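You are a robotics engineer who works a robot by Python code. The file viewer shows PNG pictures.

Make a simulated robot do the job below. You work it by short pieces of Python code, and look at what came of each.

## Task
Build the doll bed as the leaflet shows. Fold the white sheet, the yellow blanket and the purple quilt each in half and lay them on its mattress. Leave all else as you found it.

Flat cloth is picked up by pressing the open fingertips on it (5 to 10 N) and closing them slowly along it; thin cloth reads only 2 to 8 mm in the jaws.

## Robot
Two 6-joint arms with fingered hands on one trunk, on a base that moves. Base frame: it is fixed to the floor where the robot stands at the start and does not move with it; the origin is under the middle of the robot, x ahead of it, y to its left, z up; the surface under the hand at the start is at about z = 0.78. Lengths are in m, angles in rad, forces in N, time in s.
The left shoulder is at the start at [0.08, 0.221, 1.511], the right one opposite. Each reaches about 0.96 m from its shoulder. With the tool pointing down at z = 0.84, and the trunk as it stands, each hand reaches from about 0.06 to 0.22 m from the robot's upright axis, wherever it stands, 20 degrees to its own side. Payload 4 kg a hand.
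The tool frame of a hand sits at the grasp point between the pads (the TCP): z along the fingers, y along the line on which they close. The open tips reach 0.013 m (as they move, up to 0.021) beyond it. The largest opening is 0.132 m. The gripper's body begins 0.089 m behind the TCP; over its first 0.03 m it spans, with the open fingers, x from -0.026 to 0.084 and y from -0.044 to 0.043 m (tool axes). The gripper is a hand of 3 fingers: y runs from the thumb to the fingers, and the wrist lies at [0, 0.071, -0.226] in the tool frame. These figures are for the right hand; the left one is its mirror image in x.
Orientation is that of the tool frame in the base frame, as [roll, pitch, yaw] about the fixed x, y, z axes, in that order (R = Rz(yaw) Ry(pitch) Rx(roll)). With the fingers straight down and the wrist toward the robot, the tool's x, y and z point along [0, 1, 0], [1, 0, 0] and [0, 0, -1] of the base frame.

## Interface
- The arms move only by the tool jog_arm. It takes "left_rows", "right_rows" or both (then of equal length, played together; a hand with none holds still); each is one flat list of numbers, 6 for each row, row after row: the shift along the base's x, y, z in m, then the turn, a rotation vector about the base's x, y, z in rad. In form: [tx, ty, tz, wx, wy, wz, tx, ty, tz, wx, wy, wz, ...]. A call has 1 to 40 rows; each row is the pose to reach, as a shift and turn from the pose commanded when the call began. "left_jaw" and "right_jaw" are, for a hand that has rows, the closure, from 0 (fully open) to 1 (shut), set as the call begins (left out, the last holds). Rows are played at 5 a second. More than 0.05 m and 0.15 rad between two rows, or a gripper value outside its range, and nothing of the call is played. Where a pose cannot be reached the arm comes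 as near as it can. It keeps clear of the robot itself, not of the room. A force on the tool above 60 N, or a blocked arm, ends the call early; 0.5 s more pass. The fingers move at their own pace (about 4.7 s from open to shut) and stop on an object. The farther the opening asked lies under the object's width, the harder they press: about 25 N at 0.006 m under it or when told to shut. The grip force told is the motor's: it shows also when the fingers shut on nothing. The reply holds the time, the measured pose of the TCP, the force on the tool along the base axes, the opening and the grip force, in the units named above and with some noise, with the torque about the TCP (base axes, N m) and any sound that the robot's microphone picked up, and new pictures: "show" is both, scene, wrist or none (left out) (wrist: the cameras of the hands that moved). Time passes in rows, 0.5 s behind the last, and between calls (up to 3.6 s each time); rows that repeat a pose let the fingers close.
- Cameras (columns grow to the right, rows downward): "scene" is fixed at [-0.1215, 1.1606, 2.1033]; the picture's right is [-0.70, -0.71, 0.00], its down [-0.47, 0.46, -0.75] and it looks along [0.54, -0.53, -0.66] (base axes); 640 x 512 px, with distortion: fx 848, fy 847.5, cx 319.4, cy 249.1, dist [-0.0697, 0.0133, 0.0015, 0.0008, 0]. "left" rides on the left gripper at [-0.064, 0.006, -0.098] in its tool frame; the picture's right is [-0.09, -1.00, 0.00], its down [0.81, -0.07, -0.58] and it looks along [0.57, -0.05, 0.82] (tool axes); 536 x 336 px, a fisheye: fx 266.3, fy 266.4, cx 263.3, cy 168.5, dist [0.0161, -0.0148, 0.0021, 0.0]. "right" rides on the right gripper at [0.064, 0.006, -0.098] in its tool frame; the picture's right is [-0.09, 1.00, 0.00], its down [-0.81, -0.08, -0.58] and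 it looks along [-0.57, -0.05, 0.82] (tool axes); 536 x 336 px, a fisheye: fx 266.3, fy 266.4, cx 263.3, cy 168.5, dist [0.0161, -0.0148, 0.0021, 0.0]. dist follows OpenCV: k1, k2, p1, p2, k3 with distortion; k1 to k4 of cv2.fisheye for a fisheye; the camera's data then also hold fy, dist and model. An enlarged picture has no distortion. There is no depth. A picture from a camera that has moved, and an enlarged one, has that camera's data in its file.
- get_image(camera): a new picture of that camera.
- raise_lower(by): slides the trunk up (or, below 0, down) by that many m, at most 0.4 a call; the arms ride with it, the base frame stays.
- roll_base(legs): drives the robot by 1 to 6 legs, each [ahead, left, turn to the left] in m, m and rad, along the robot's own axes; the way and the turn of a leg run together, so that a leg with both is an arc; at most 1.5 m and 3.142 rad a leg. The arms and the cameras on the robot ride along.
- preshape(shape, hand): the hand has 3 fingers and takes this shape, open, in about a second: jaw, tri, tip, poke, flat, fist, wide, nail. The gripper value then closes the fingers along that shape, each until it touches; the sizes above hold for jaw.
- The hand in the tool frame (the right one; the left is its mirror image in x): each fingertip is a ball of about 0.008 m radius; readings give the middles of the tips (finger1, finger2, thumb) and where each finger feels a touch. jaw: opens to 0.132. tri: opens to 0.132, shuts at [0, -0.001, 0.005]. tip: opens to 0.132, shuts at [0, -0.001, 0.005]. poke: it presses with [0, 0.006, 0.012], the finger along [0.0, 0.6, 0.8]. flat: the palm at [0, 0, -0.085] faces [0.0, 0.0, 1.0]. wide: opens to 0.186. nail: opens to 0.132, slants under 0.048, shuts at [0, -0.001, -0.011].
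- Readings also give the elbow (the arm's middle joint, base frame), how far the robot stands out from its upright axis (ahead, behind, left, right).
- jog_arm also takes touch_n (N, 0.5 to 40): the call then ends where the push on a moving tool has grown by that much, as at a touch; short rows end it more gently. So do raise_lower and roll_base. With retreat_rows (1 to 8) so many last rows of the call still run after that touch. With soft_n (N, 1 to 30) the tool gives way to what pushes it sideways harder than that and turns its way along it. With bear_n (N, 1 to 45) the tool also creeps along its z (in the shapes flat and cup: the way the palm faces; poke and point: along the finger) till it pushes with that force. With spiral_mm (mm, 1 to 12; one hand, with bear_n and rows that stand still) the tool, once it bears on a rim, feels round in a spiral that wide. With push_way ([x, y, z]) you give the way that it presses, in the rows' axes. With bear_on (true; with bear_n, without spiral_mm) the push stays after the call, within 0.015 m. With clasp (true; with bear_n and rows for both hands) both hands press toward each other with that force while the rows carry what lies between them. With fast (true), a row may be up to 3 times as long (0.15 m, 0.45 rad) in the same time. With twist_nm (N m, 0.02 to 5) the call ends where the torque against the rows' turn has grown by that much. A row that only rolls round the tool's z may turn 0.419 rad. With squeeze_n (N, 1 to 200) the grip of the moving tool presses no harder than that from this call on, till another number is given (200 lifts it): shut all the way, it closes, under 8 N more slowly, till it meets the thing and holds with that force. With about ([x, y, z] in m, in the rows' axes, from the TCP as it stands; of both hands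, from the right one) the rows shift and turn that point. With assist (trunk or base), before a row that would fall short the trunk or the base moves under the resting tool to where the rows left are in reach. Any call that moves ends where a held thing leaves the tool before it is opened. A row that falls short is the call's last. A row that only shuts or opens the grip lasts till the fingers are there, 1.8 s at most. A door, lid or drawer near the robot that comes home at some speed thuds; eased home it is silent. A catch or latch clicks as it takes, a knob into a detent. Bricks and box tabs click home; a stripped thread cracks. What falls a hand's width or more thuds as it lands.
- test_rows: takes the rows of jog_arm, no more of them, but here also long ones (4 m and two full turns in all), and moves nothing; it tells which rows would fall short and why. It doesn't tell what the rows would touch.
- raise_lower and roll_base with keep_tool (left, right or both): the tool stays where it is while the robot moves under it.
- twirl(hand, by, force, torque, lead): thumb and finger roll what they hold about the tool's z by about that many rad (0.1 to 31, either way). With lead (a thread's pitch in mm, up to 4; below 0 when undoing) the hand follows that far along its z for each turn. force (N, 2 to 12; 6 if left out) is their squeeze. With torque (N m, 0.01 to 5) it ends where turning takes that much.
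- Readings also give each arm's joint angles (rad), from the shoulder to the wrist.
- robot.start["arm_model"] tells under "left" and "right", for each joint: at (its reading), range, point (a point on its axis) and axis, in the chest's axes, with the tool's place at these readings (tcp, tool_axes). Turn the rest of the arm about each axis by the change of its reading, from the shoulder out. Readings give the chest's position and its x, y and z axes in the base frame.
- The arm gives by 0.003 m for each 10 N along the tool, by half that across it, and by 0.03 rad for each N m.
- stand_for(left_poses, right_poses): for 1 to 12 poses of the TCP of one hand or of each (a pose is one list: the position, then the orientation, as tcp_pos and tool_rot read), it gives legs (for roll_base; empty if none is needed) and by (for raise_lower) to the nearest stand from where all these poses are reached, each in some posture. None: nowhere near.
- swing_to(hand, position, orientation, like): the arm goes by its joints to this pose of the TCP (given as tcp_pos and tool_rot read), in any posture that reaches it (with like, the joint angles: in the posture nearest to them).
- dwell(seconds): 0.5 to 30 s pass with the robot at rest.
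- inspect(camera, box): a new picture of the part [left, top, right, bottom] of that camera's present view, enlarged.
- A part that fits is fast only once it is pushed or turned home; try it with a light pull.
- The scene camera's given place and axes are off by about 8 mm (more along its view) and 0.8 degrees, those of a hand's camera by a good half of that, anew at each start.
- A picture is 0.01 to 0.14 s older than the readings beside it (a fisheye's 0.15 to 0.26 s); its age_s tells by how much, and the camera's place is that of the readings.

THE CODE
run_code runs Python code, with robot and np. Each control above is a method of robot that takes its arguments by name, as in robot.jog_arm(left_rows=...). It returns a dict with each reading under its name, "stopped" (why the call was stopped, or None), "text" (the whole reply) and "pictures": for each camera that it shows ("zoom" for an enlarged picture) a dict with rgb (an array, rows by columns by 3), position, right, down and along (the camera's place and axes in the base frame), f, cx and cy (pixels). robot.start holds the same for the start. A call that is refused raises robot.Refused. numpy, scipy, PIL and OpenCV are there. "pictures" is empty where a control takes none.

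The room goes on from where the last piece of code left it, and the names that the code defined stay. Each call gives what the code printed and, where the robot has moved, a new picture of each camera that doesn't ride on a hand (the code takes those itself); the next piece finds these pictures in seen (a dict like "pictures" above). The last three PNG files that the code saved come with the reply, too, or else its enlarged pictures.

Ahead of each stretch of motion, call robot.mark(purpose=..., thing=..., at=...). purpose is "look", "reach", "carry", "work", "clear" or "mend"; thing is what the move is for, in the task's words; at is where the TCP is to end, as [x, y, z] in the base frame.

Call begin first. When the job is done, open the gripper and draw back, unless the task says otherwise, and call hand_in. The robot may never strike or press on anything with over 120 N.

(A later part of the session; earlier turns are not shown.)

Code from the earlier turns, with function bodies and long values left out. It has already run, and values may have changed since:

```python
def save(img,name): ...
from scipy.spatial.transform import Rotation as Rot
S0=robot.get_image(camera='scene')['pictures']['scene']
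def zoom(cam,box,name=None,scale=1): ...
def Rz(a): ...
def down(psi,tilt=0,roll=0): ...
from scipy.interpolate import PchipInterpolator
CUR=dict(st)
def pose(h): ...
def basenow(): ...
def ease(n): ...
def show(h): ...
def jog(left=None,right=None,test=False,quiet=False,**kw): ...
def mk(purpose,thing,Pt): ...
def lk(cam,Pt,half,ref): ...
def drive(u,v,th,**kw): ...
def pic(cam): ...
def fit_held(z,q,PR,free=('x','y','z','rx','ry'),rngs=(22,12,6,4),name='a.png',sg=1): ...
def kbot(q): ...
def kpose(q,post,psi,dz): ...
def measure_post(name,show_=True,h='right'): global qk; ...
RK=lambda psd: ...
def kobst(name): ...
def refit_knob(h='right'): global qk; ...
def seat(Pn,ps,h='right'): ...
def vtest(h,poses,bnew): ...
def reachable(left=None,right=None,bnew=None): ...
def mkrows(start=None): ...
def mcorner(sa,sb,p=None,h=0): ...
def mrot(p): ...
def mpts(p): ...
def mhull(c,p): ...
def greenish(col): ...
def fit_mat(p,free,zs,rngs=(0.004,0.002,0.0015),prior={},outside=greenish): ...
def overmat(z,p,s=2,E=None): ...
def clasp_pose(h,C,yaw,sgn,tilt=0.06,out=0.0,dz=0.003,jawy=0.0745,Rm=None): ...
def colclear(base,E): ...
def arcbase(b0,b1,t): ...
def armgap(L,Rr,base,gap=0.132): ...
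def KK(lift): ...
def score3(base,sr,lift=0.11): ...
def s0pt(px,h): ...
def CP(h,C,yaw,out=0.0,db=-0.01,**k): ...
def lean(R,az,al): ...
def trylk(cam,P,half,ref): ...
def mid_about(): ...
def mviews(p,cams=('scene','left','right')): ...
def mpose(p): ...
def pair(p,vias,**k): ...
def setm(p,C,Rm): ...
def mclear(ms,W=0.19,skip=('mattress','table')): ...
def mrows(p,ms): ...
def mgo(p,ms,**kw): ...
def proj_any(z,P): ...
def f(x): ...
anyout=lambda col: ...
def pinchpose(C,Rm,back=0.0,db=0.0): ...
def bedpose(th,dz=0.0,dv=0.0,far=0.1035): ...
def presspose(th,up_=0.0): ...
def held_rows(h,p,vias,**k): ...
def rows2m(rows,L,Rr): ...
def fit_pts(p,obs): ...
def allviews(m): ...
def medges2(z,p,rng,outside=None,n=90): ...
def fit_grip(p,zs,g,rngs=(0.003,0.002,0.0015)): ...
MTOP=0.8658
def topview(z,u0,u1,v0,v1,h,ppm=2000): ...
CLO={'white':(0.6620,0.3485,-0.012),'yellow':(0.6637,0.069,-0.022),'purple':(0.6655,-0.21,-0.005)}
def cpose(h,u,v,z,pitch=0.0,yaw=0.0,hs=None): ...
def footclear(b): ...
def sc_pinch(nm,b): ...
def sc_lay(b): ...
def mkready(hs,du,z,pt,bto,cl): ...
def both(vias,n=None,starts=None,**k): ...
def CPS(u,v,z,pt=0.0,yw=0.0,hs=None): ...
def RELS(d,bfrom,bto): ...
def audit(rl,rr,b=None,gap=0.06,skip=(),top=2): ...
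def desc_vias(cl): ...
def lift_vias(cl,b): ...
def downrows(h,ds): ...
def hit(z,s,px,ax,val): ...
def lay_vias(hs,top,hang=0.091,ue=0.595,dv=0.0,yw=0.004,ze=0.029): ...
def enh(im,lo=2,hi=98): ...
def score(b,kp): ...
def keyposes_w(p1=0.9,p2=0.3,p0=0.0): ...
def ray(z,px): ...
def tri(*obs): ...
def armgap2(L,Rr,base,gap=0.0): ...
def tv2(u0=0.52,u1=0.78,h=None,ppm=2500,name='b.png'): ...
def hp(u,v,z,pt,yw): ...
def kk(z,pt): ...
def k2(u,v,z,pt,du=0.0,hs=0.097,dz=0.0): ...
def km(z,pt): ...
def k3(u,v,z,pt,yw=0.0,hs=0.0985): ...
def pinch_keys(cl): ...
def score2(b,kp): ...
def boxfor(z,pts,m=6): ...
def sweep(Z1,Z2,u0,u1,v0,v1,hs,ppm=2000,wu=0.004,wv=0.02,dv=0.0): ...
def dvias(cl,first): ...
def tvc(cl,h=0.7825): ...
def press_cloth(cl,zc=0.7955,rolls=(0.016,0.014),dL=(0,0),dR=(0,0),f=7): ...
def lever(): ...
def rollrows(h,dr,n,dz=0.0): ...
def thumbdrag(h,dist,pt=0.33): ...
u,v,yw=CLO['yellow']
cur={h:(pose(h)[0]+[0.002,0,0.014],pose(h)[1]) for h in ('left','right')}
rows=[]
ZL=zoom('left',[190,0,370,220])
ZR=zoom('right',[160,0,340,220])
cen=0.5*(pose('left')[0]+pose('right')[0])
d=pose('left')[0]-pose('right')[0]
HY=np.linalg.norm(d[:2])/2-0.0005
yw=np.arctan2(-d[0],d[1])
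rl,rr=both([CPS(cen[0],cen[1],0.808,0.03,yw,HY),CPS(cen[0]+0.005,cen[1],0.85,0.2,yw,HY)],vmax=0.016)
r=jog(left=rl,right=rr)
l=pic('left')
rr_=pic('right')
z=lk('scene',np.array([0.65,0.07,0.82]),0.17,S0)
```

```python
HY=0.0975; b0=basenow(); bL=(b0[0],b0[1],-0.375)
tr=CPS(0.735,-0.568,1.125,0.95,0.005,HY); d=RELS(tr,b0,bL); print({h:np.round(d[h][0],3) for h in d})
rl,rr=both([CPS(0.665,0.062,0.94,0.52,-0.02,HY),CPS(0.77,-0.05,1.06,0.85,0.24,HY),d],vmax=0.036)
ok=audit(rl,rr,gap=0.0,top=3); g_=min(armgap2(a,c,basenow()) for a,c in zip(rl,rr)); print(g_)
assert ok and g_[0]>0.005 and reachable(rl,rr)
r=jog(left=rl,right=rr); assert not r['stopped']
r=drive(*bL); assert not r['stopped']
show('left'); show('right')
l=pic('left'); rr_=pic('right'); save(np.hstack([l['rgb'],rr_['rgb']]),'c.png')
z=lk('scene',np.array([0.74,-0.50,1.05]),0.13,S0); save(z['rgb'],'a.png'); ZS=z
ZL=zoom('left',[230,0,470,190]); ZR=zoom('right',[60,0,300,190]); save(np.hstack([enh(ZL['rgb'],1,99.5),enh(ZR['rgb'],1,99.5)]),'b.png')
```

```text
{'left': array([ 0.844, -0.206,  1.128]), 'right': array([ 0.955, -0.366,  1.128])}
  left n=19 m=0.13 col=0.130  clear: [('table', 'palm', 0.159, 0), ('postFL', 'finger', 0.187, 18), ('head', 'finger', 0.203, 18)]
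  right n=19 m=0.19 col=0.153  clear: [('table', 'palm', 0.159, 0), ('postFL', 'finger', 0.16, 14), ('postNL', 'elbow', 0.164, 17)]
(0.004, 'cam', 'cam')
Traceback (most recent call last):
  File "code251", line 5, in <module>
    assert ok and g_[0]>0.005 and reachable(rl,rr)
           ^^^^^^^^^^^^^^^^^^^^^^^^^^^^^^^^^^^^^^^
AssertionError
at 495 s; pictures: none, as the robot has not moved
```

```python
def pairstate(d=None):
    d=d or {h:pose(h) for h in ('left','right')}
    C={h:d[h][0]+d[h][1]@[0,0,0.0045] for h in d}; c=0.5*(C['left']+C['right']); e=C['left']-C['right']
    yw=np.arctan2(-e[0],e[1]); pt=np.mean([np.arcsin((Rz(-yw)@d[h][1][:,2])[0]) for h in d])-0.012
    return np.array([*c,pt,yw,np.linalg.norm(e[:2])/2])
def pair(vias,vmax=0.036,wmax=0.12,start=None,n=None):
    d0=start or {h:pose(h) for h in ('left','right')}; X=np.array([pairstate(d0)]+[list(v) for v in vias],float)
    cost=lambda D: np.maximum((np.linalg.norm(D[:,:3],axis=1)+0.1*np.abs(D[:,4]))/vmax,np.hypot(D[:,3],D[:,4])/wmax)
    s=np.r_[0,np.cumsum(cost(np.diff(X,axis=0))+1e-4)]; f=PchipInterpolator(s,X)
    ss=np.linspace(0,s[-1],400); c=np.r_[0,np.cumsum(cost(np.diff(f(ss),axis=0))+1e-7)]
    n=n or int(np.ceil(c[-1]))+(2 if c[-1]>2 else 1)
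    si=np.interp(ease(n)*c[-1],c,ss); k0=CPS(*X[0]); out={'left':[],'right':[]}
    for i,x in enumerate(si):
        k=CPS(*f(x)); w=max(0,1-(i+1)/min(n,4))
        for h in out:
            dP=d0[h][0]-k0[h][0]; dR=Rot.from_matrix(d0[h][1]@k0[h][1].T).as_rotvec()
            out[h].append((k[h][0]+w*dP,Rot.from_rotvec(w*dR).as_matrix()@k[h][1]))
    return out['left'],out['right']
def okpair(rl,rr,gap=0.0,top=3,mingap=0.005):
    ok=audit(rl,rr,gap=gap,top=top); g_=min(armgap2(a,c,basenow(),gap) for a,c in zip(rl,rr)); print(g_)
    return ok and g_[0]>mingap and reachable(rl,rr)
print(np.round(pairstate(),4))
rl,rr=pair([(0.665,0.062,0.94,0.52,-0.02,HY),(0.77,-0.05,1.06,0.85,0.24,HY),pairstate(d)],vmax=0.04)
assert okpair(rl,rr)
r=jog(left=rl,right=rr); assert not r['stopped']
r=drive(*bL); assert not r['stopped']
show('left'); show('right')
l=pic('left'); rr_=pic('right'); save(np.hstack([l['rgb'],rr_['rgb']]),'c.png')
z=lk('scene',np.array([0.74,-0.50,1.05]),0.13,S0); save(z['rgb'],'a.png'); ZS=z
ZL=zoom('left',[230,0,470,190]); ZR=zoom('right',[60,0,300,190]); save(np.hstack([enh(ZL['rgb'],1,99.5),enh(ZR['rgb'],1,99.5)]),'b.png')
```

```text
[ 0.6466  0.0689  0.8475  0.1981 -0.0427  0.0987]
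  left n=19 m=0.14 col=0.129  clear: [('table', 'palm', 0.158, 0), ('postFL', 'finger', 0.187, 18), ('head', 'finger', 0.203, 18)]
  right n=19 m=0.19 col=0.151  clear: [('table', 'palm', 0.158, 0), ('postFL', 'finger', 0.16, 13), ('postNL', 'elbow', 0.164, 17)]
(0.015, 'cam', 'cam')
left joints allow a turn about the tool's z of: [0.175, -1.571] | right joints allow a turn about the tool's z of: [0.524, -1.92]
left t=499.5 P [ 0.8435 -0.2067  1.1279] psi 0.6077 roll/tilt [-0.9616  0.0048] F [ 0.3 -0.7 -2.1] M [ 0.05 -0.29 -0.1 ] gap 0.0091 grip 24.8
right t=499.5 P [ 0.9557 -0.3661  1.1273] psi 0.6211 roll/tilt [-0.9615 -0.0113] F [-1.3 -0.7  1. ] M [0.08 0.03 0.2 ] gap 0.0066 grip 25.6
stopped None base [ 0.3625 -0.1548 -0.3693  1.5833] odo [0.3929, -0.0385, -0.062]
left t=501.8 P [ 0.733  -0.4643  1.1276] psi 0.0073 roll/tilt [-0.9596  0.0064] F [-0.2 -1.9 -1.1] M [-0.04 -0.18  0.04] gap 0.0091 grip 25.2
right t=501.8 P [ 0.7354 -0.6593  1.1268] psi 0.0211 roll/tilt [-0.9615 -0.0113] F [-0.7 -0.2  0.9] M [0.17 0.05 0.27] gap 0.0066 grip 25.0
at 503 s; pictures: scene, c.png, a.png, b.png
```

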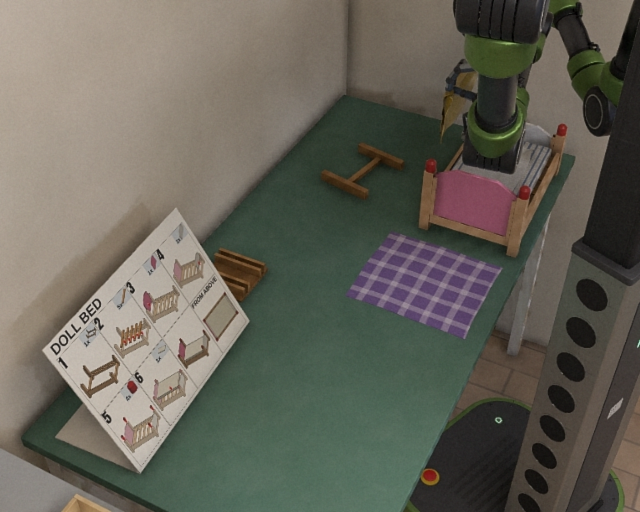

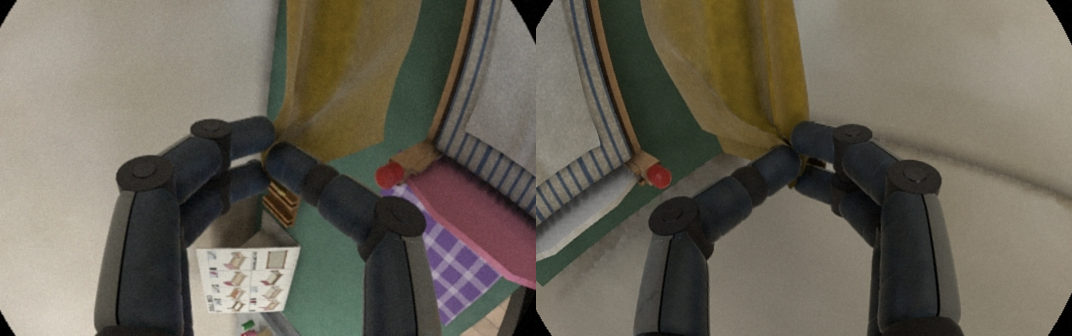

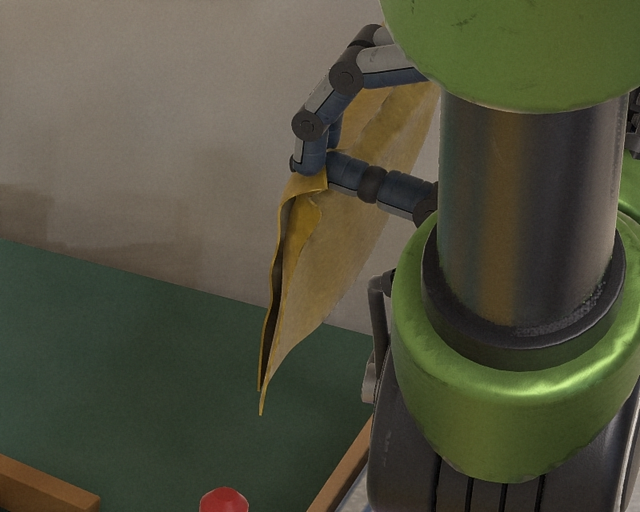

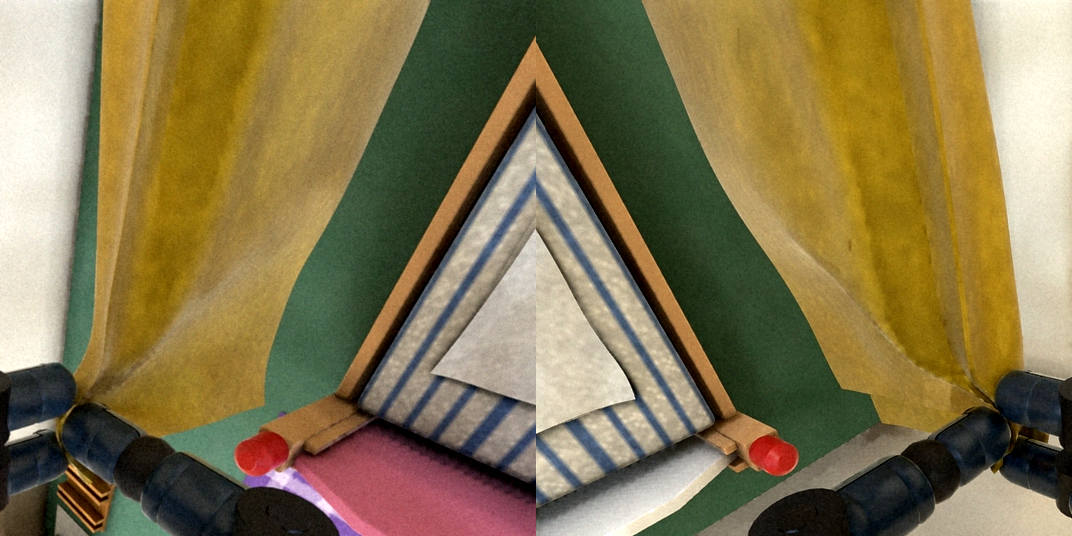

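```python
X,e=tri((ZL,(265,405)),(ZS,(261,415))); print('nearL',X,e,'farL',np.round(hit(ZS,1,(258,391),1,X[1]),3))
for v in (-0.68,-0.685): print(v,'nearR',np.round(hit(ZR,1,(842-536,389),1,v),3),'second',np.round(hit(ZR,1,(880-536,423),1,v),3),np.round(hit(ZR,1,(870-536,395),1,v),3))
for z in (1.005,1.015): print(z,[np.round(hit(ZL,1,p,2,z),3)[:2].tolist() for p in ((265,405),(300,275),(355,170),(428,0))],[np.round(hit(ZR,1,(p[0]-536,p[1]),2,z),3)[:2].tolist() for p in ((842,389),(790,290),(710,165),(642,0))])
print(np.round(pairstate(),4))
```

```text
nearL [ 0.7398 -0.4364  0.9943] [0.0017, 0.0017] farL [ 0.744 -0.436  1.008]
-0.68 nearR [ 0.756 -0.68   1.013] second [ 0.743 -0.68   1.058] [ 0.758 -0.68   1.032]
-0.685 nearR [ 0.762 -0.685  1.003] second [ 0.748 -0.685  1.05 ] [ 0.764 -0.685  1.023]
1.005 [[0.734, -0.442], [0.743, -0.5], [0.74, -0.537], [0.741, -0.579]] [[0.76, -0.684], [0.752, -0.631], [0.74, -0.584], [0.74, -0.543]]
1.015 [[0.73, -0.447], [0.739, -0.502], [0.736, -0.537], [0.736, -0.577]] [[0.755, -0.679], [0.747, -0.629], [0.736, -0.585], [0.735, -0.546]]
[ 0.7379 -0.5618  1.1246  0.9486  0.012   0.0975]
at 503 s; pictures: none, as the robot has not moved
```

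```python
VS=-0.571
def layv(top,hs,hang=0.128,ue=0.587):
    return [(0.732,VS+0.002,top+0.18,0.68,0.005,hs),(0.724,VS,top+hang+0.004,0.53,0.005,hs),(0.70,VS,top+hang-0.013,0.47,0.005,hs),(0.66,VS,top+0.081,0.42,0.005,hs),(ue+0.024,VS,top+0.036,0.37,0.005,hs),(ue,VS,top+0.0185,0.35,0.005,hs)]
rl,rr=pair(layv(0.8705,HY),vmax=0.017,wmax=0.1)
assert okpair(rl,rr)
mk('carry','yellow blanket',np.array([0.587,VS,0.893]))
r=jog(left=rl,right=rr)
l,rr_=tv2(0.52,0.76,ppm=2800,h=MTOP+0.008)
ZL=zoom('left',[90,0,350,180]); ZR=zoom('right',[180,0,440,180]); save(np.hstack([enh(ZL['rgb'],1,99.5),enh(ZR['rgb'],1,99.5)]),'a.png')
```

```text
left n=20 m=0.16 col=0.209  clear: [('mattress', 'finger', 0.011, 19), ('postNL', 'palm', 0.034, 19), ('head', 'palm', 0.044, 19)]
  right n=20 m=0.14 col=0.208  clear: [('mattress', 'finger', 0.011, 19), ('railN', 'finger', 0.048, 19), ('foot', 'finger', 0.057, 16)]
(0.014, 'cam', 'cam')
left joints allow a turn about the tool's z of: [0.524, -1.396] | right joints allow a turn about the tool's z of: [4.189, -1.745]
left t=508.4 P [ 0.584  -0.474   0.8932] psi 0.0050 roll/tilt [-0.3626  0.    ] F [0.9 0.2 0.4] M [-0.23  0.11 -0.03] gap 0.0091 grip 25.0
right t=508.4 P [ 0.5856 -0.6672  0.8934] psi 0.0050 roll/tilt [-0.3626  0.    ] F [-0.1  0.4  1. ] M [0.09 0.01 0.03] gap 0.0066 grip 25.2
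at 508 s; pictures: scene, b.png, c.png, a.png
```

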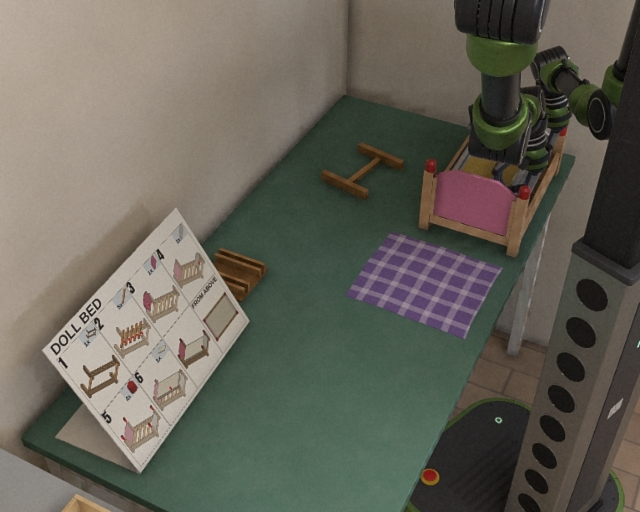

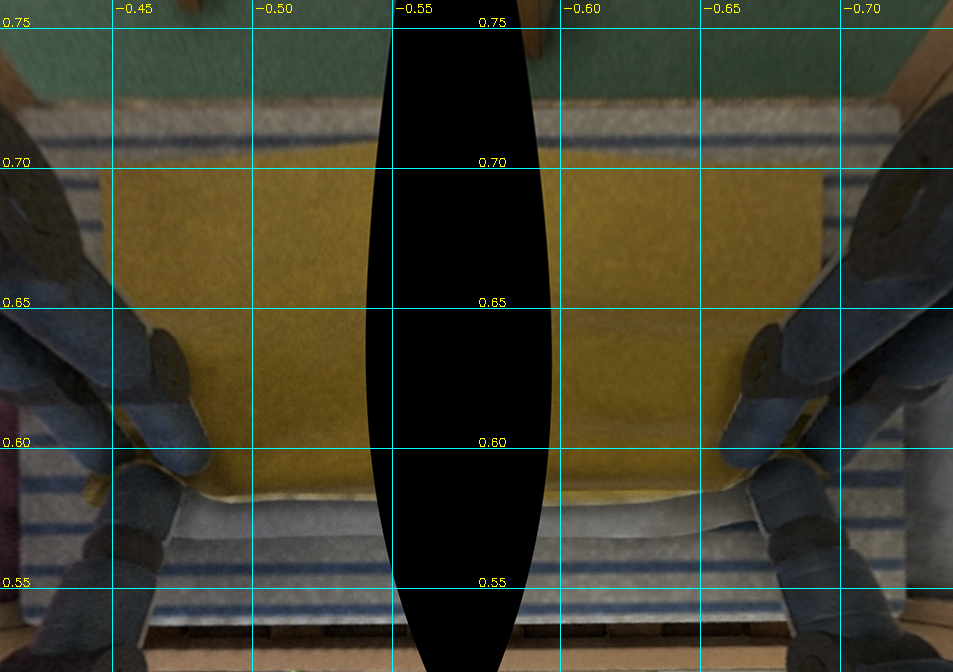

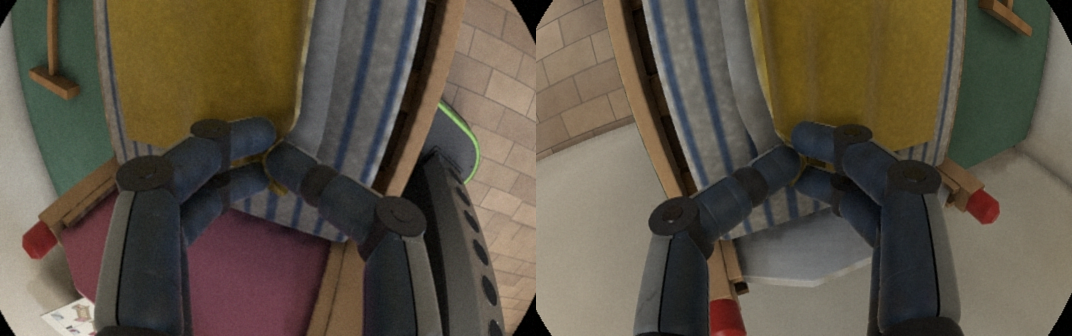

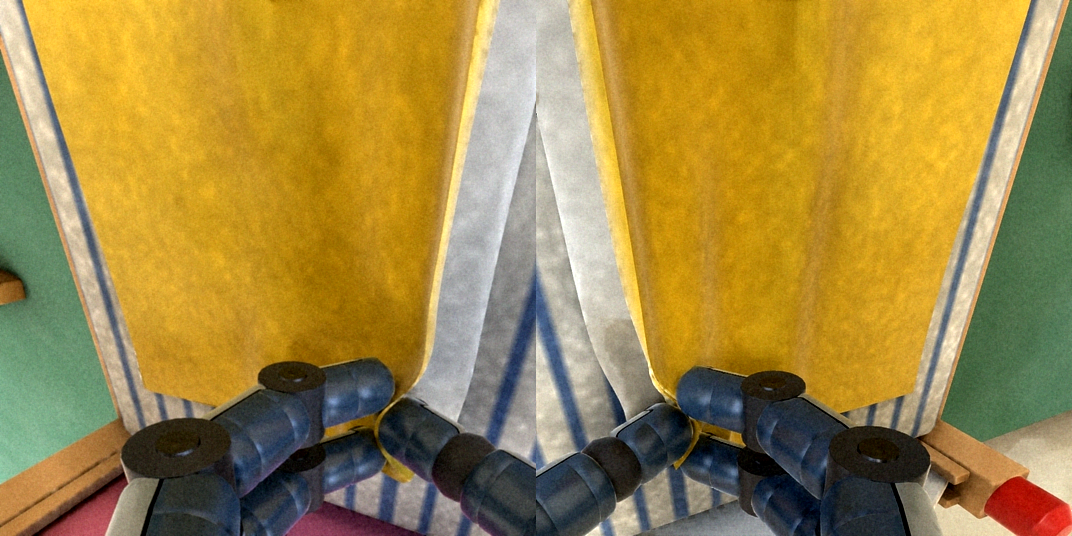

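```python
mk('clear','yellow blanket',np.array([0.56,VS,0.94]))
def releasev(z0,hs,ue=0.587):
    k=[CPS(ue,VS,z0+dz,pt,0.005,hs) for dz,pt in ((0.0005,0.34),(0.001,0.32),(0.0015,0.30))]
    l2,r2=pair([(ue-0.015,VS,z0+0.002,0.24,0.005,hs),(ue-0.032,VS,z0+0.008,0.2,0.005,hs),(ue-0.032,VS,z0+0.05,0.27,0.005,hs)],vmax=0.012,start=k[-1])
    return [x['left'] for x in k]+l2,[x['right'] for x in k]+r2
rl,rr=releasev(0.889,HY)
assert okpair(rl,rr,gap=0.025)
r=jog(left=rl,right=rr,left_jaw=0.81,right_jaw=0.81)
l,rr_=tv2(0.52,0.76,ppm=2800,h=MTOP+0.008)
A1L=zoom('left',[105,0,285,140]); A1R=zoom('right',[248,0,428,140])
ZL=zoom('left',[110,20,350,180]); ZR=zoom('right',[180,20,420,180]); save(np.hstack([enh(ZL['rgb'],1,99.5),enh(ZR['rgb'],1,99.5)]),'a.png')
```

```text
left n=12 m=0.47 col=0.200  clear: [('mattress', 'finger', 0.007, 0), ('railN', 'finger', 0.03, 6), ('postNL', 'palm', 0.035, 0)]
  right n=12 m=0.17 col=0.193  clear: [('mattress', 'finger', 0.007, 0), ('railN', 'finger', 0.03, 6), ('foot', 'finger', 0.057, 2)]
(0.012, 'wrist', 'fore')
left joints allow a turn about the tool's z of: [0.524, -1.396] | right joints allow a turn about the tool's z of: [0.349, -1.92]
left t=511.8 P [ 0.5538 -0.4729  0.944 ] psi 0.0056 roll/tilt [-0.2826 -0.0021] F [-0.2  0.9  0.3] M [-0.15 -0.05 -0.03] gap 0.0259 grip 0.0
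right t=511.8 P [ 0.5539 -0.6689  0.9432] psi 0.0050 roll/tilt [-0.2776 -0.    ] F [-0.3 -0.1 -0.1] M [ 0.01 -0.08  0.  ] gap 0.0248 grip 0.1
at 512 s; pictures: scene, b.png, c.png, a.png
```

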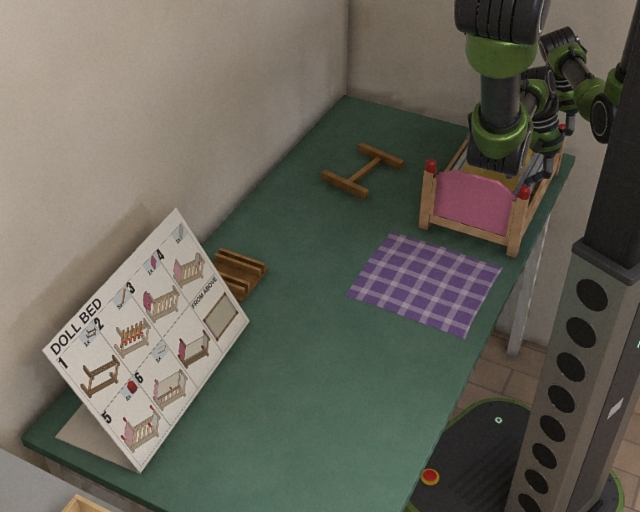

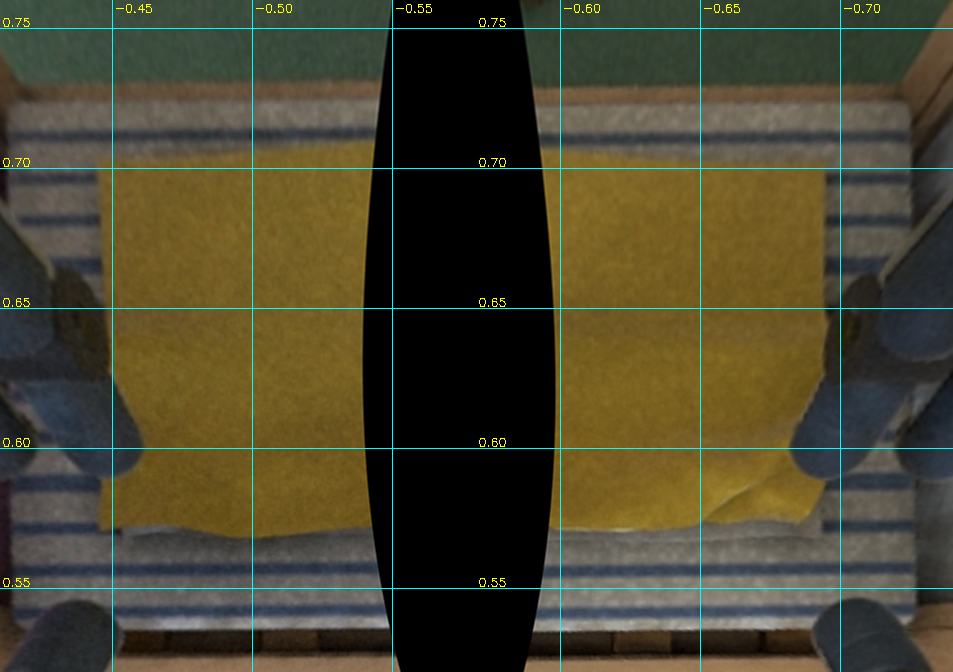

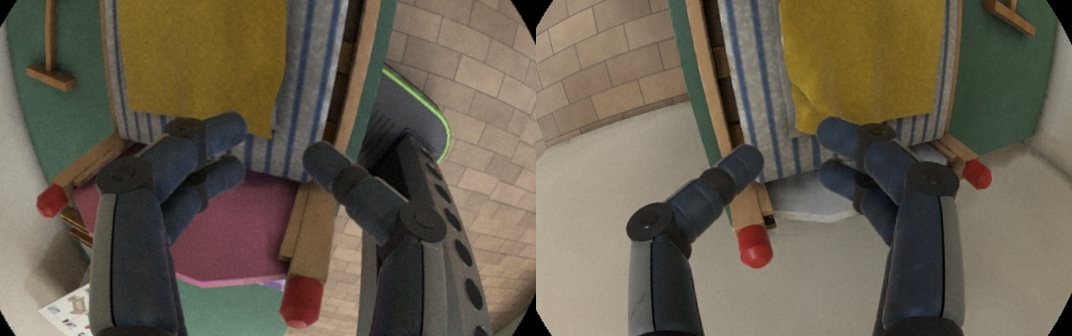

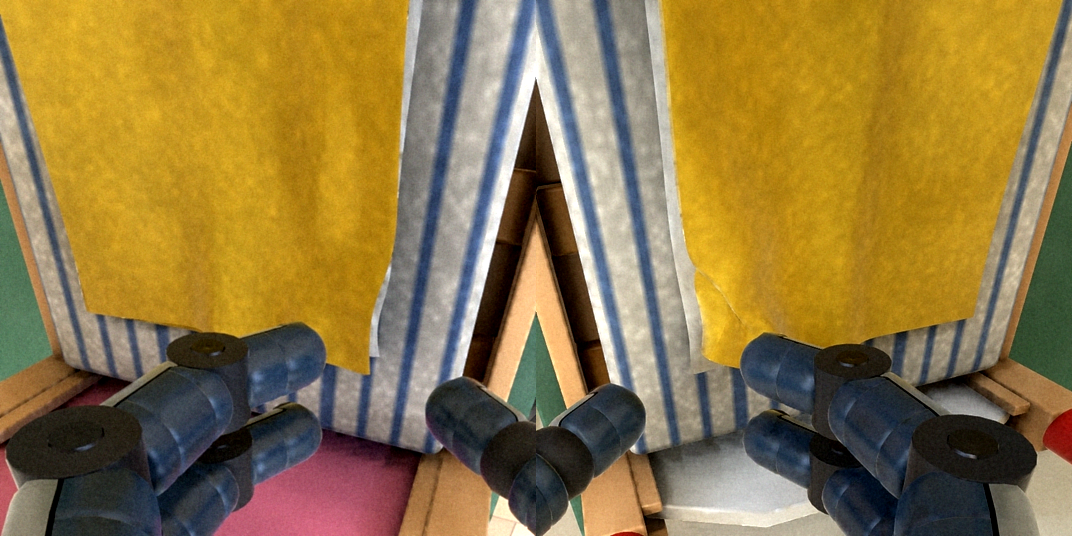

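```python
u,v,yw=CLO['purple']
mk('reach','purple quilt',np.array([u,v,0.795]))
rl,rr=pair([(0.595,-0.568,0.985,0.44,0.0,0.098),(0.665,-0.55,1.02,0.54,-0.02,0.099)],vmax=0.035)
assert okpair(rl,rr,gap=0.036)
r=jog(left=rl,right=rr,left_jaw=0.725,right_jaw=0.725)
l,rr_=tv2(0.52,0.76,ppm=2800,h=MTOP+0.008)
A2L=zoom('left',boxfor(l,[(a,b,0.87) for a in (0.555,0.73) for b in (-0.43,-0.53)])); A2R=zoom('right',boxfor(rr_,[(a,b,0.87) for a in (0.555,0.73) for b in (-0.61,-0.71)]))
save(np.hstack([enh(A2L['rgb'],1,99.5),enh(A2R['rgb'],1,99.5)]),'a.png')
def profile(A1L,A2L,A1R,A2R,hs_=np.arange(0.858,0.90,0.0005)):
    for nm,Z1,Z2,v0,v1 in (('L',A1L,A2L,-0.52,-0.465),('R',A1R,A2R,-0.675,-0.62)):
        best=max(((sweep(Z1,Z2,0.55,0.735,v0,v1,hs_[::3],dv=d).max(0).mean(),d) for d in (-0.002,-0.001,0,0.001,0.002)))
        S=sweep(Z1,Z2,0.55,0.735,v0,v1,hs_,dv=best[1]); c=S.shape[2]//2
        print(nm,best); print(' '.join('%.3f:%.1f(%.1f)'%(0.735-i/2000,(hs_[S[:,i,c].argmax()]-MTOP)*1000,S[:,i,c].max()) for i in range(10,S.shape[1]-5,14)))
profile(A1L,A2L,A1R,A2R)
l2,r2=pair([(0.68,-0.36,1.025,0.55,-0.02,0.099),(0.675,v-0.01,0.99,0.5,yw,0.099),(u+0.008,v,0.89,0.27,yw,0.099),(u,v,0.83,0.06,yw,0.099),(u,v,0.802,-0.012,yw,0.099)],vmax=0.04)
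print(okpair(l2,r2,gap=0.036,top=5))
```

```text
left n=7 m=0.24 col=0.196  clear: [('head', 'finger', 0.055, 1), ('postNL', 'finger', 0.059, 1), ('mattress', 'finger', 0.063, 0)]
  right n=7 m=0.09 col=0.189  clear: [('postNR', 'finger', 0.061, 0), ('mattress', 'finger', 0.062, 0), ('foot', 'finger', 0.07, 0)]
(0.011, 'wrist', 'fore')
left joints allow a turn about the tool's z of: [0.349, -1.571] | right joints allow a turn about the tool's z of: [0.175, -2.094]
left t=513.7 P [ 0.6646 -0.4507  1.0236] psi -0.0184 roll/tilt [-0.5476  0.0046] F [-0.7  0.2  0. ] M [-0.07 -0.09 -0.01] gap 0.0357 grip 0.0
right t=513.7 P [ 0.6609 -0.649   1.0246] psi -0.0190 roll/tilt [-0.5566  0.    ] F [-1.1 -1.   0.5] M [ 0.1  -0.12  0.06] gap 0.035 grip 0.1
L (np.float64(0.6383648349982068), 0)
0.730:-0.3(0.7) 0.723:2.2(0.9) 0.716:2.2(1.0) 0.709:2.7(0.8) 0.702:16.7(0.6) 0.695:17.2(0.6) 0.688:8.7(0.7) 0.681:8.2(0.7) 0.674:7.2(0.6) 0.667:7.2(0.7) 0.660:7.2(0.7) 0.653:7.2(0.7) 0.646:8.2(0.6) 0.639:9.7(0.6) 0.632:9.7(0.6) 0.625:8.7(0.7) 0.618:7.7(0.7) 0.611:8.2(0.7) 0.604:8.7(0.7) 0.597:11.2(0.7) 0.590:12.7(0.8) 0.583:13.7(0.7) 0.576:25.2(0.4) 0.569:24.2(0.3) 0.562:13.2(0.3) 0.555:11.7(0.3)
R (np.float64(0.6349935650588754), -0.001)
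0.730:-1.8(1.0) 0.723:-1.8(1.0) 0.716:-1.8(0.9) 0.709:28.2(0.7) 0.702:16.2(0.7) 0.695:16.2(0.6) 0.688:4.7(0.6) 0.681:3.7(0.7) 0.674:3.7(0.7) 0.667:3.2(0.7) 0.660:2.7(0.6) 0.653:3.2(0.6) 0.646:4.7(0.6) 0.639:6.7(0.7) 0.632:7.2(0.7) 0.625:4.7(0.7) 0.618:3.2(0.7) 0.611:4.2(0.6) 0.604:5.7(0.5) 0.597:12.2(0.4) 0.590:16.2(0.7) 0.583:15.7(0.5) 0.576:21.7(0.2) 0.569:20.2(0.4) 0.562:17.7(0.4) 0.555:14.2(0.3)
  left n=16 m=0.14 col=0.168  clear: [('head', 'finger', 0.033, 2), ('postFL', 'finger', 0.059, 2), ('postNL', 'finger', 0.081, 1), ('table', 'cam', 0.108, 15), ('mattress', 'finger', 0.132, 0)]
  right n=16 m=0.07 col=0.155  clear: [('head', 'finger', 0.025, 7), ('postFL', 'palm', 0.03, 15), ('postFL', 'wrist', 0.032, 15), ('head', 'palm', 0.033, 15), ('postFL', 'fore', 0.041, 15)]
(0.018, 'cam', 'cam')
True
at 514 s; pictures: scene, b.png, c.png, a.png
```

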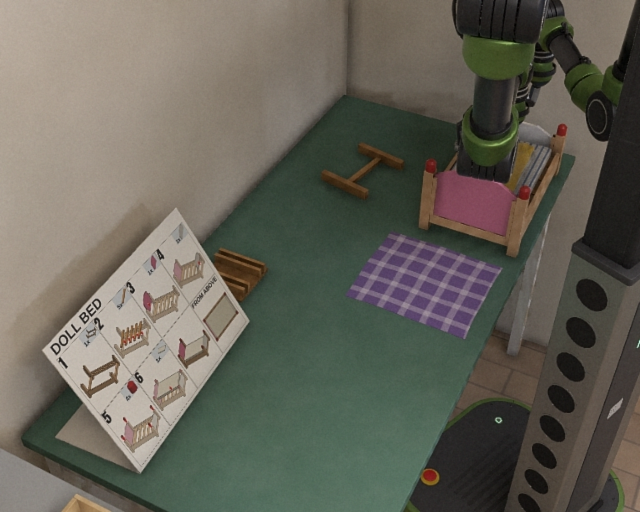

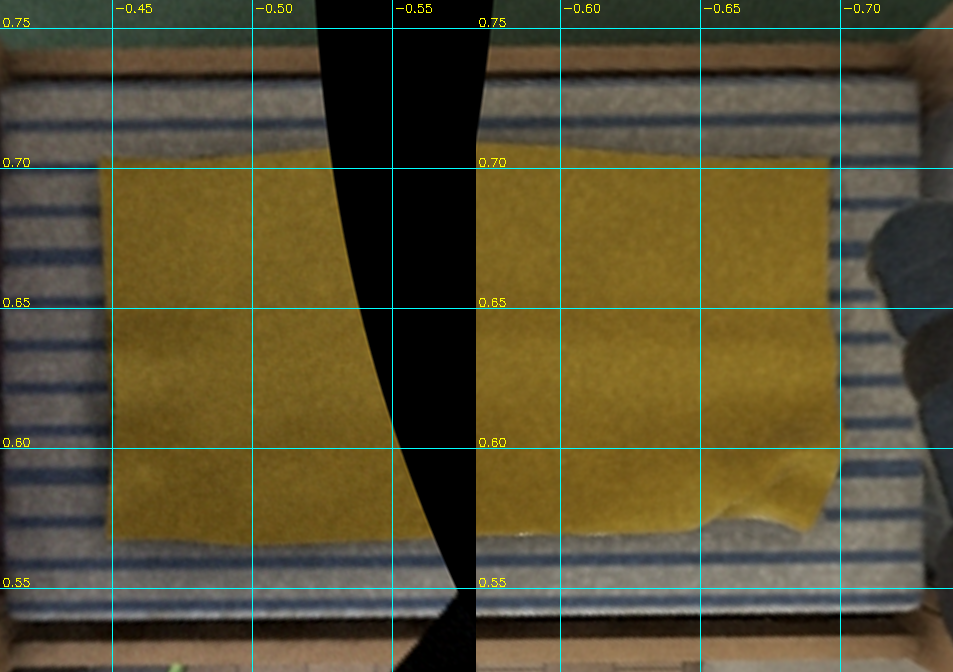

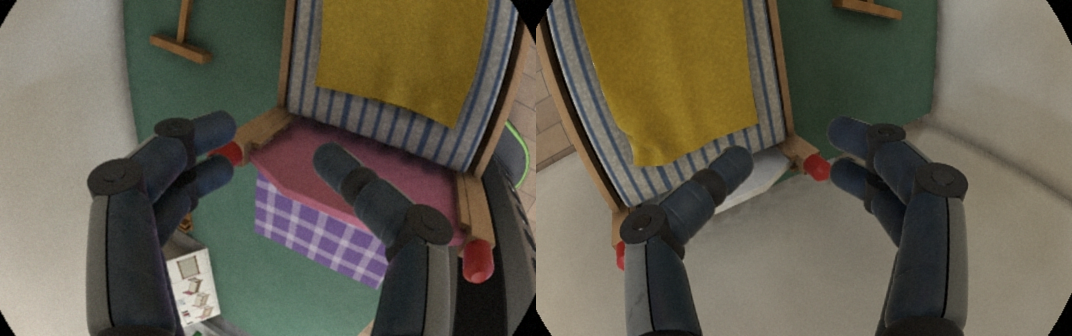

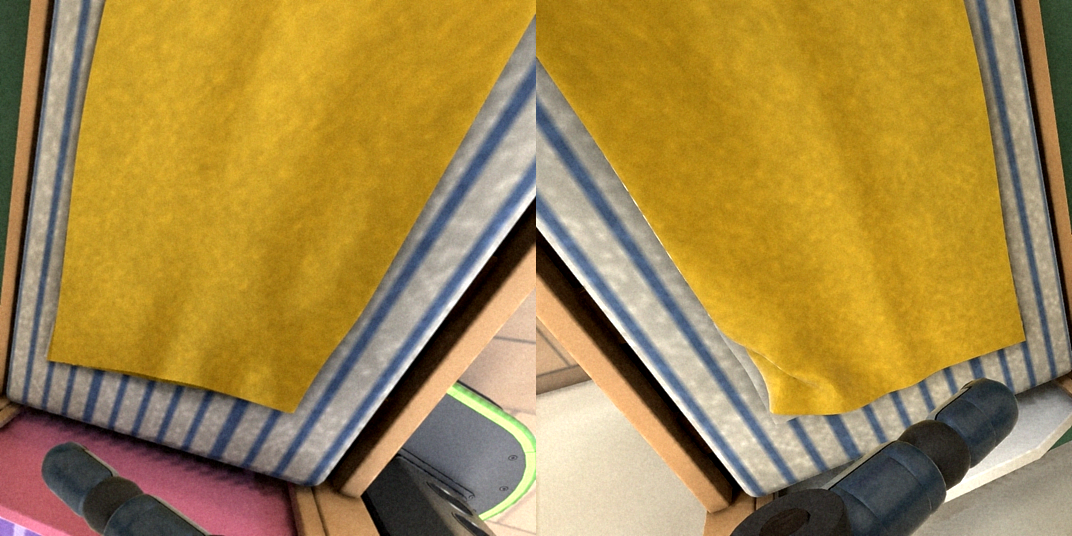

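```python
Zc=zoom('left',boxfor(l,[(a,b,0.872) for a in (0.60,0.715) for b in (-0.44,-0.46)])); save(enh(Zc['rgb'],1,99.5),'a.png')
r=jog(left=l2,right=r2)
l,rr_=tvc('purple')
```

```text
left joints allow a turn about the tool's z of: [3.665, -2.094] | right joints allow a turn about the tool's z of: [2.618, -3.142]
left t=518.1 P [ 0.6659 -0.1101  0.8059] psi -0.0090 roll/tilt [-0.0036 -0.005 ] F [0.8 0.3 1.6] M [-0.01  0.09  0.03] gap 0.0357 grip 0.1
right t=518.1 P [ 0.6649 -0.3081  0.8059] psi -0.0050 roll/tilt [-0.0004 -0.003 ] F [0.7 0.5 0.4] M [-0.09  0.08  0.03] gap 0.035 grip 0.1
at 518 s; pictures: scene, a.png, b.png, c.png
```

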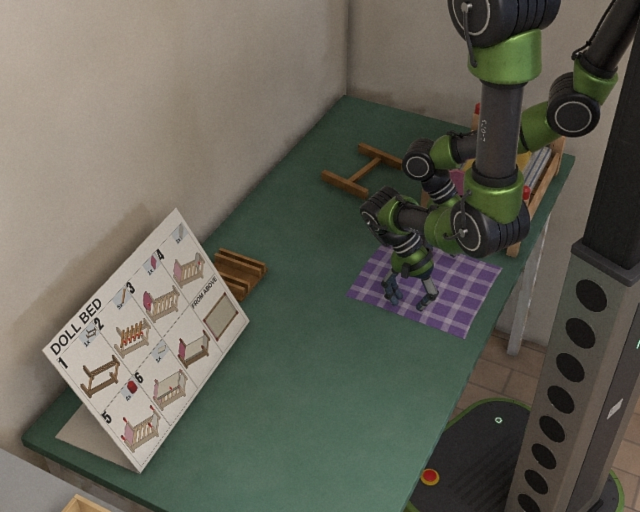

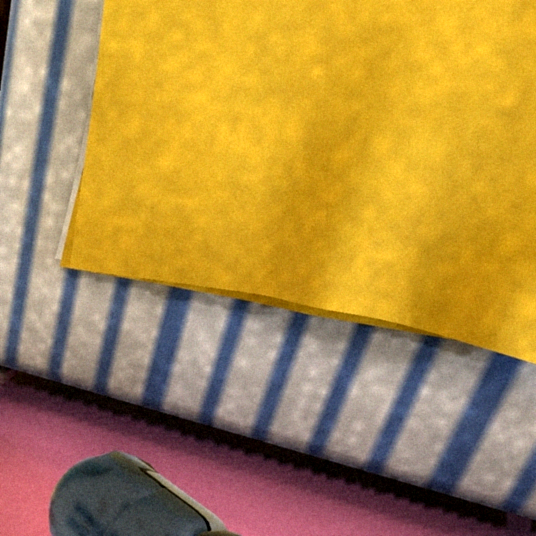

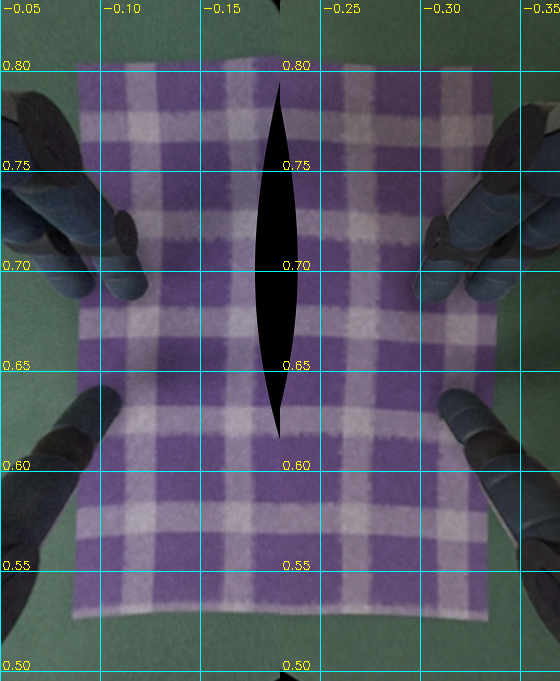

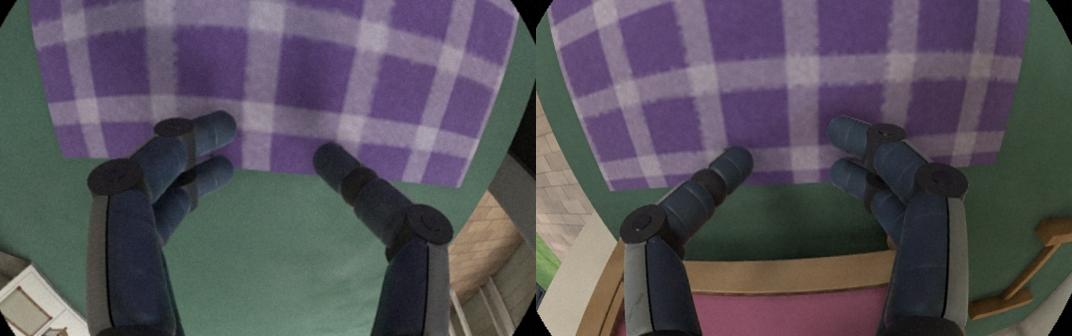

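```python
mk('work','purple quilt',np.array([0.6655,-0.211,0.795]))
M0={h:np.array(CUR[h+'_ft_torque']) for h in ('left','right')}; F0={h:np.array(CUR[h+'_wrist_force']) for h in ('left','right')}
rows=[]
for h,ro,du in (('left',0.001,0.0),('right',-0.001,-0.0003)):
    P,R=pose(h); R=Rz(-0.006)@down(0,0,ro); dz=P[2]-0.794
    rows.append([(P+[du,-0.002*min(1,2*s),-dz*s],R) for s in (0.4,0.75,0.93,1.0,1.0,1.0)])
assert reachable(*rows)
r=jog(left=rows[0],right=rows[1],bear_n=8); lever()
assert not r['stopped']
r=jog(left=downrows('left',[0.0]*6),right=downrows('right',[0.0]*6),bear_n=8.5,left_jaw=0.87,right_jaw=0.87)
for h in ('left','right'): print(CUR[h+'_fingertips'],r.get(h+'_touch'))
lever()
l,rr_=tvc('purple')
ZL=zoom('left',[190,0,370,220]); ZR=zoom('right',[160,0,340,220]); save(np.hstack([enh(ZL['rgb'],0.5,99.8),enh(ZR['rgb'],0.5,99.8)]),'a.png')
```

```text
left_mean force: [-0.72, 0.19, 1.98] | right_mean force: [-0.19, -0.58, 11.59] | left joints allow a turn about the tool's z of: [3.665, -2.094] | right joints allow a turn about the tool's z of: [2.618, -3.142]
left t=520.0 P [ 0.6668 -0.1127  0.7953] psi 0.0000 roll/tilt [0.0016 0.002 ] F [-0.6  0.3  2.3] M [-0.01 -0.13  0.02] gap 0.0357 grip 0.1
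right t=520.0 P [ 0.6654 -0.3102  0.7945] psi -0.0070 roll/tilt [-0.0036 -0.    ] F [-0.3 -0.1 10.4] M [-0.14 -0.21  0.02] gap 0.036 grip 0.1
left dF [-1.5  0.   0.7] lever 0.316
right dF [-1.  -0.6 10. ] lever 0.029
left_mean force: [0.76, 1.23, 5.25] | right_mean force: [0.7, 1.31, 5.86] | left joints allow a turn about the tool's z of: [3.665, -2.094] | right joints allow a turn about the tool's z of: [2.618, -3.142]
left t=522.3 P [ 0.6667 -0.1132  0.7931] psi 0.0000 roll/tilt [ 0.0016 -0.    ] F [0.4 0.1 9.1] M [-0.13  0.17  0.03] gap 0.0112 grip 0.7
right t=522.3 P [ 0.6657 -0.3098  0.7929] psi -0.0070 roll/tilt [0.0016 0.004 ] F [0.1 1.6 9.5] M [-0.11 -0.02  0.02] gap 0.0098 grip 0.8
[[-0.012, 0.01, 0.0044], [0.0121, 0.0116, 0.0021], [0.0, -0.0085, 0.0021]] None
[[0.0124, 0.0102, 0.0035], [-0.012, 0.0111, 0.0023], [0.0004, -0.007, 0.0015]] None
left dF [-0.4 -0.2  7.5] lever -0.01
right dF [-0.6  1.   9.1] lever 0.011
at 522 s; pictures: scene, b.png, c.png, a.png
```

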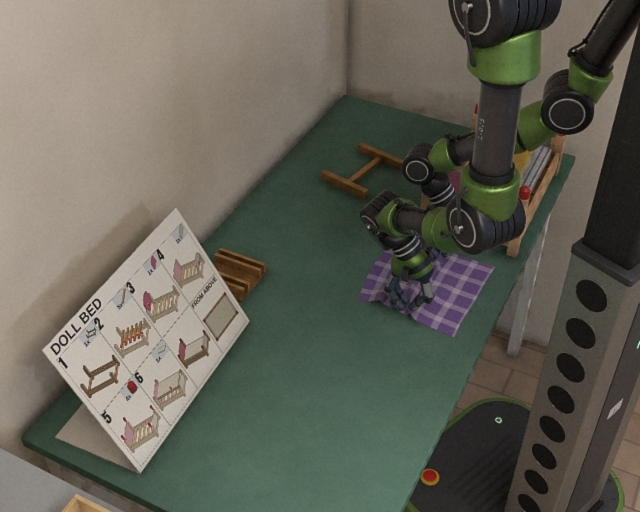

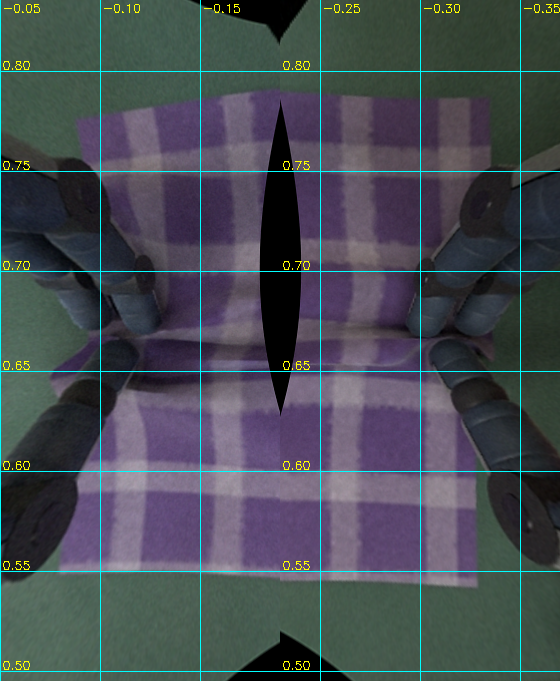

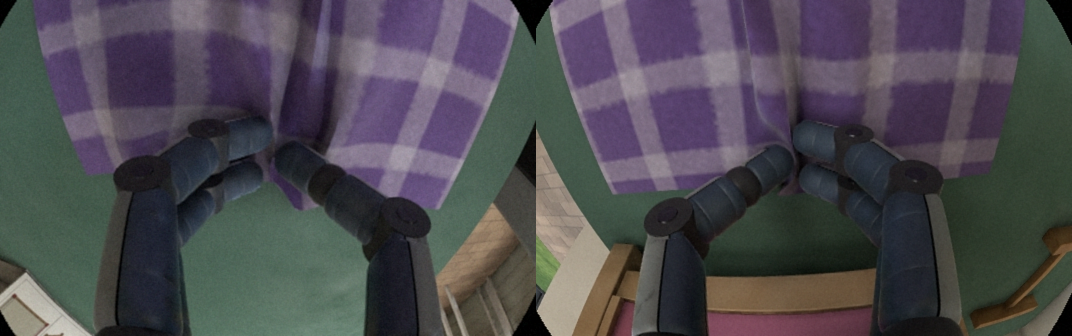

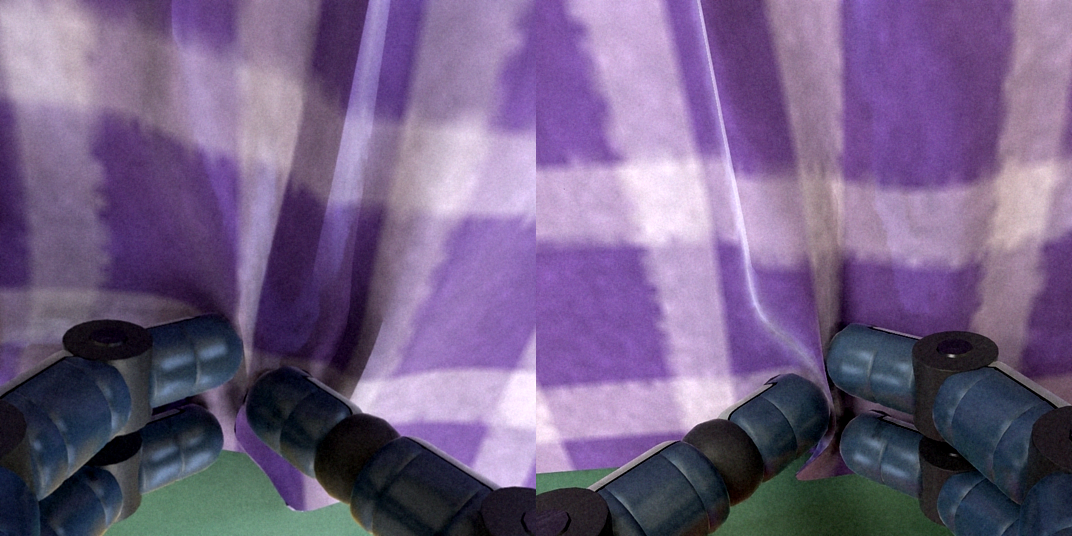

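```python
z=lk('scene',np.array([0.666,-0.10,0.795]),0.055,S0); save(enh(z['rgb'],0.5,99.8),'b.png')
ZL=zoom('left',[235,100,335,220]); ZR=zoom('right',[200,100,300,220]); save(np.hstack([enh(ZL['rgb'],0.5,99.8),enh(ZR['rgb'],0.5,99.8)]),'a.png')
```

```text
at 522 s; pictures: b.png, a.png
```

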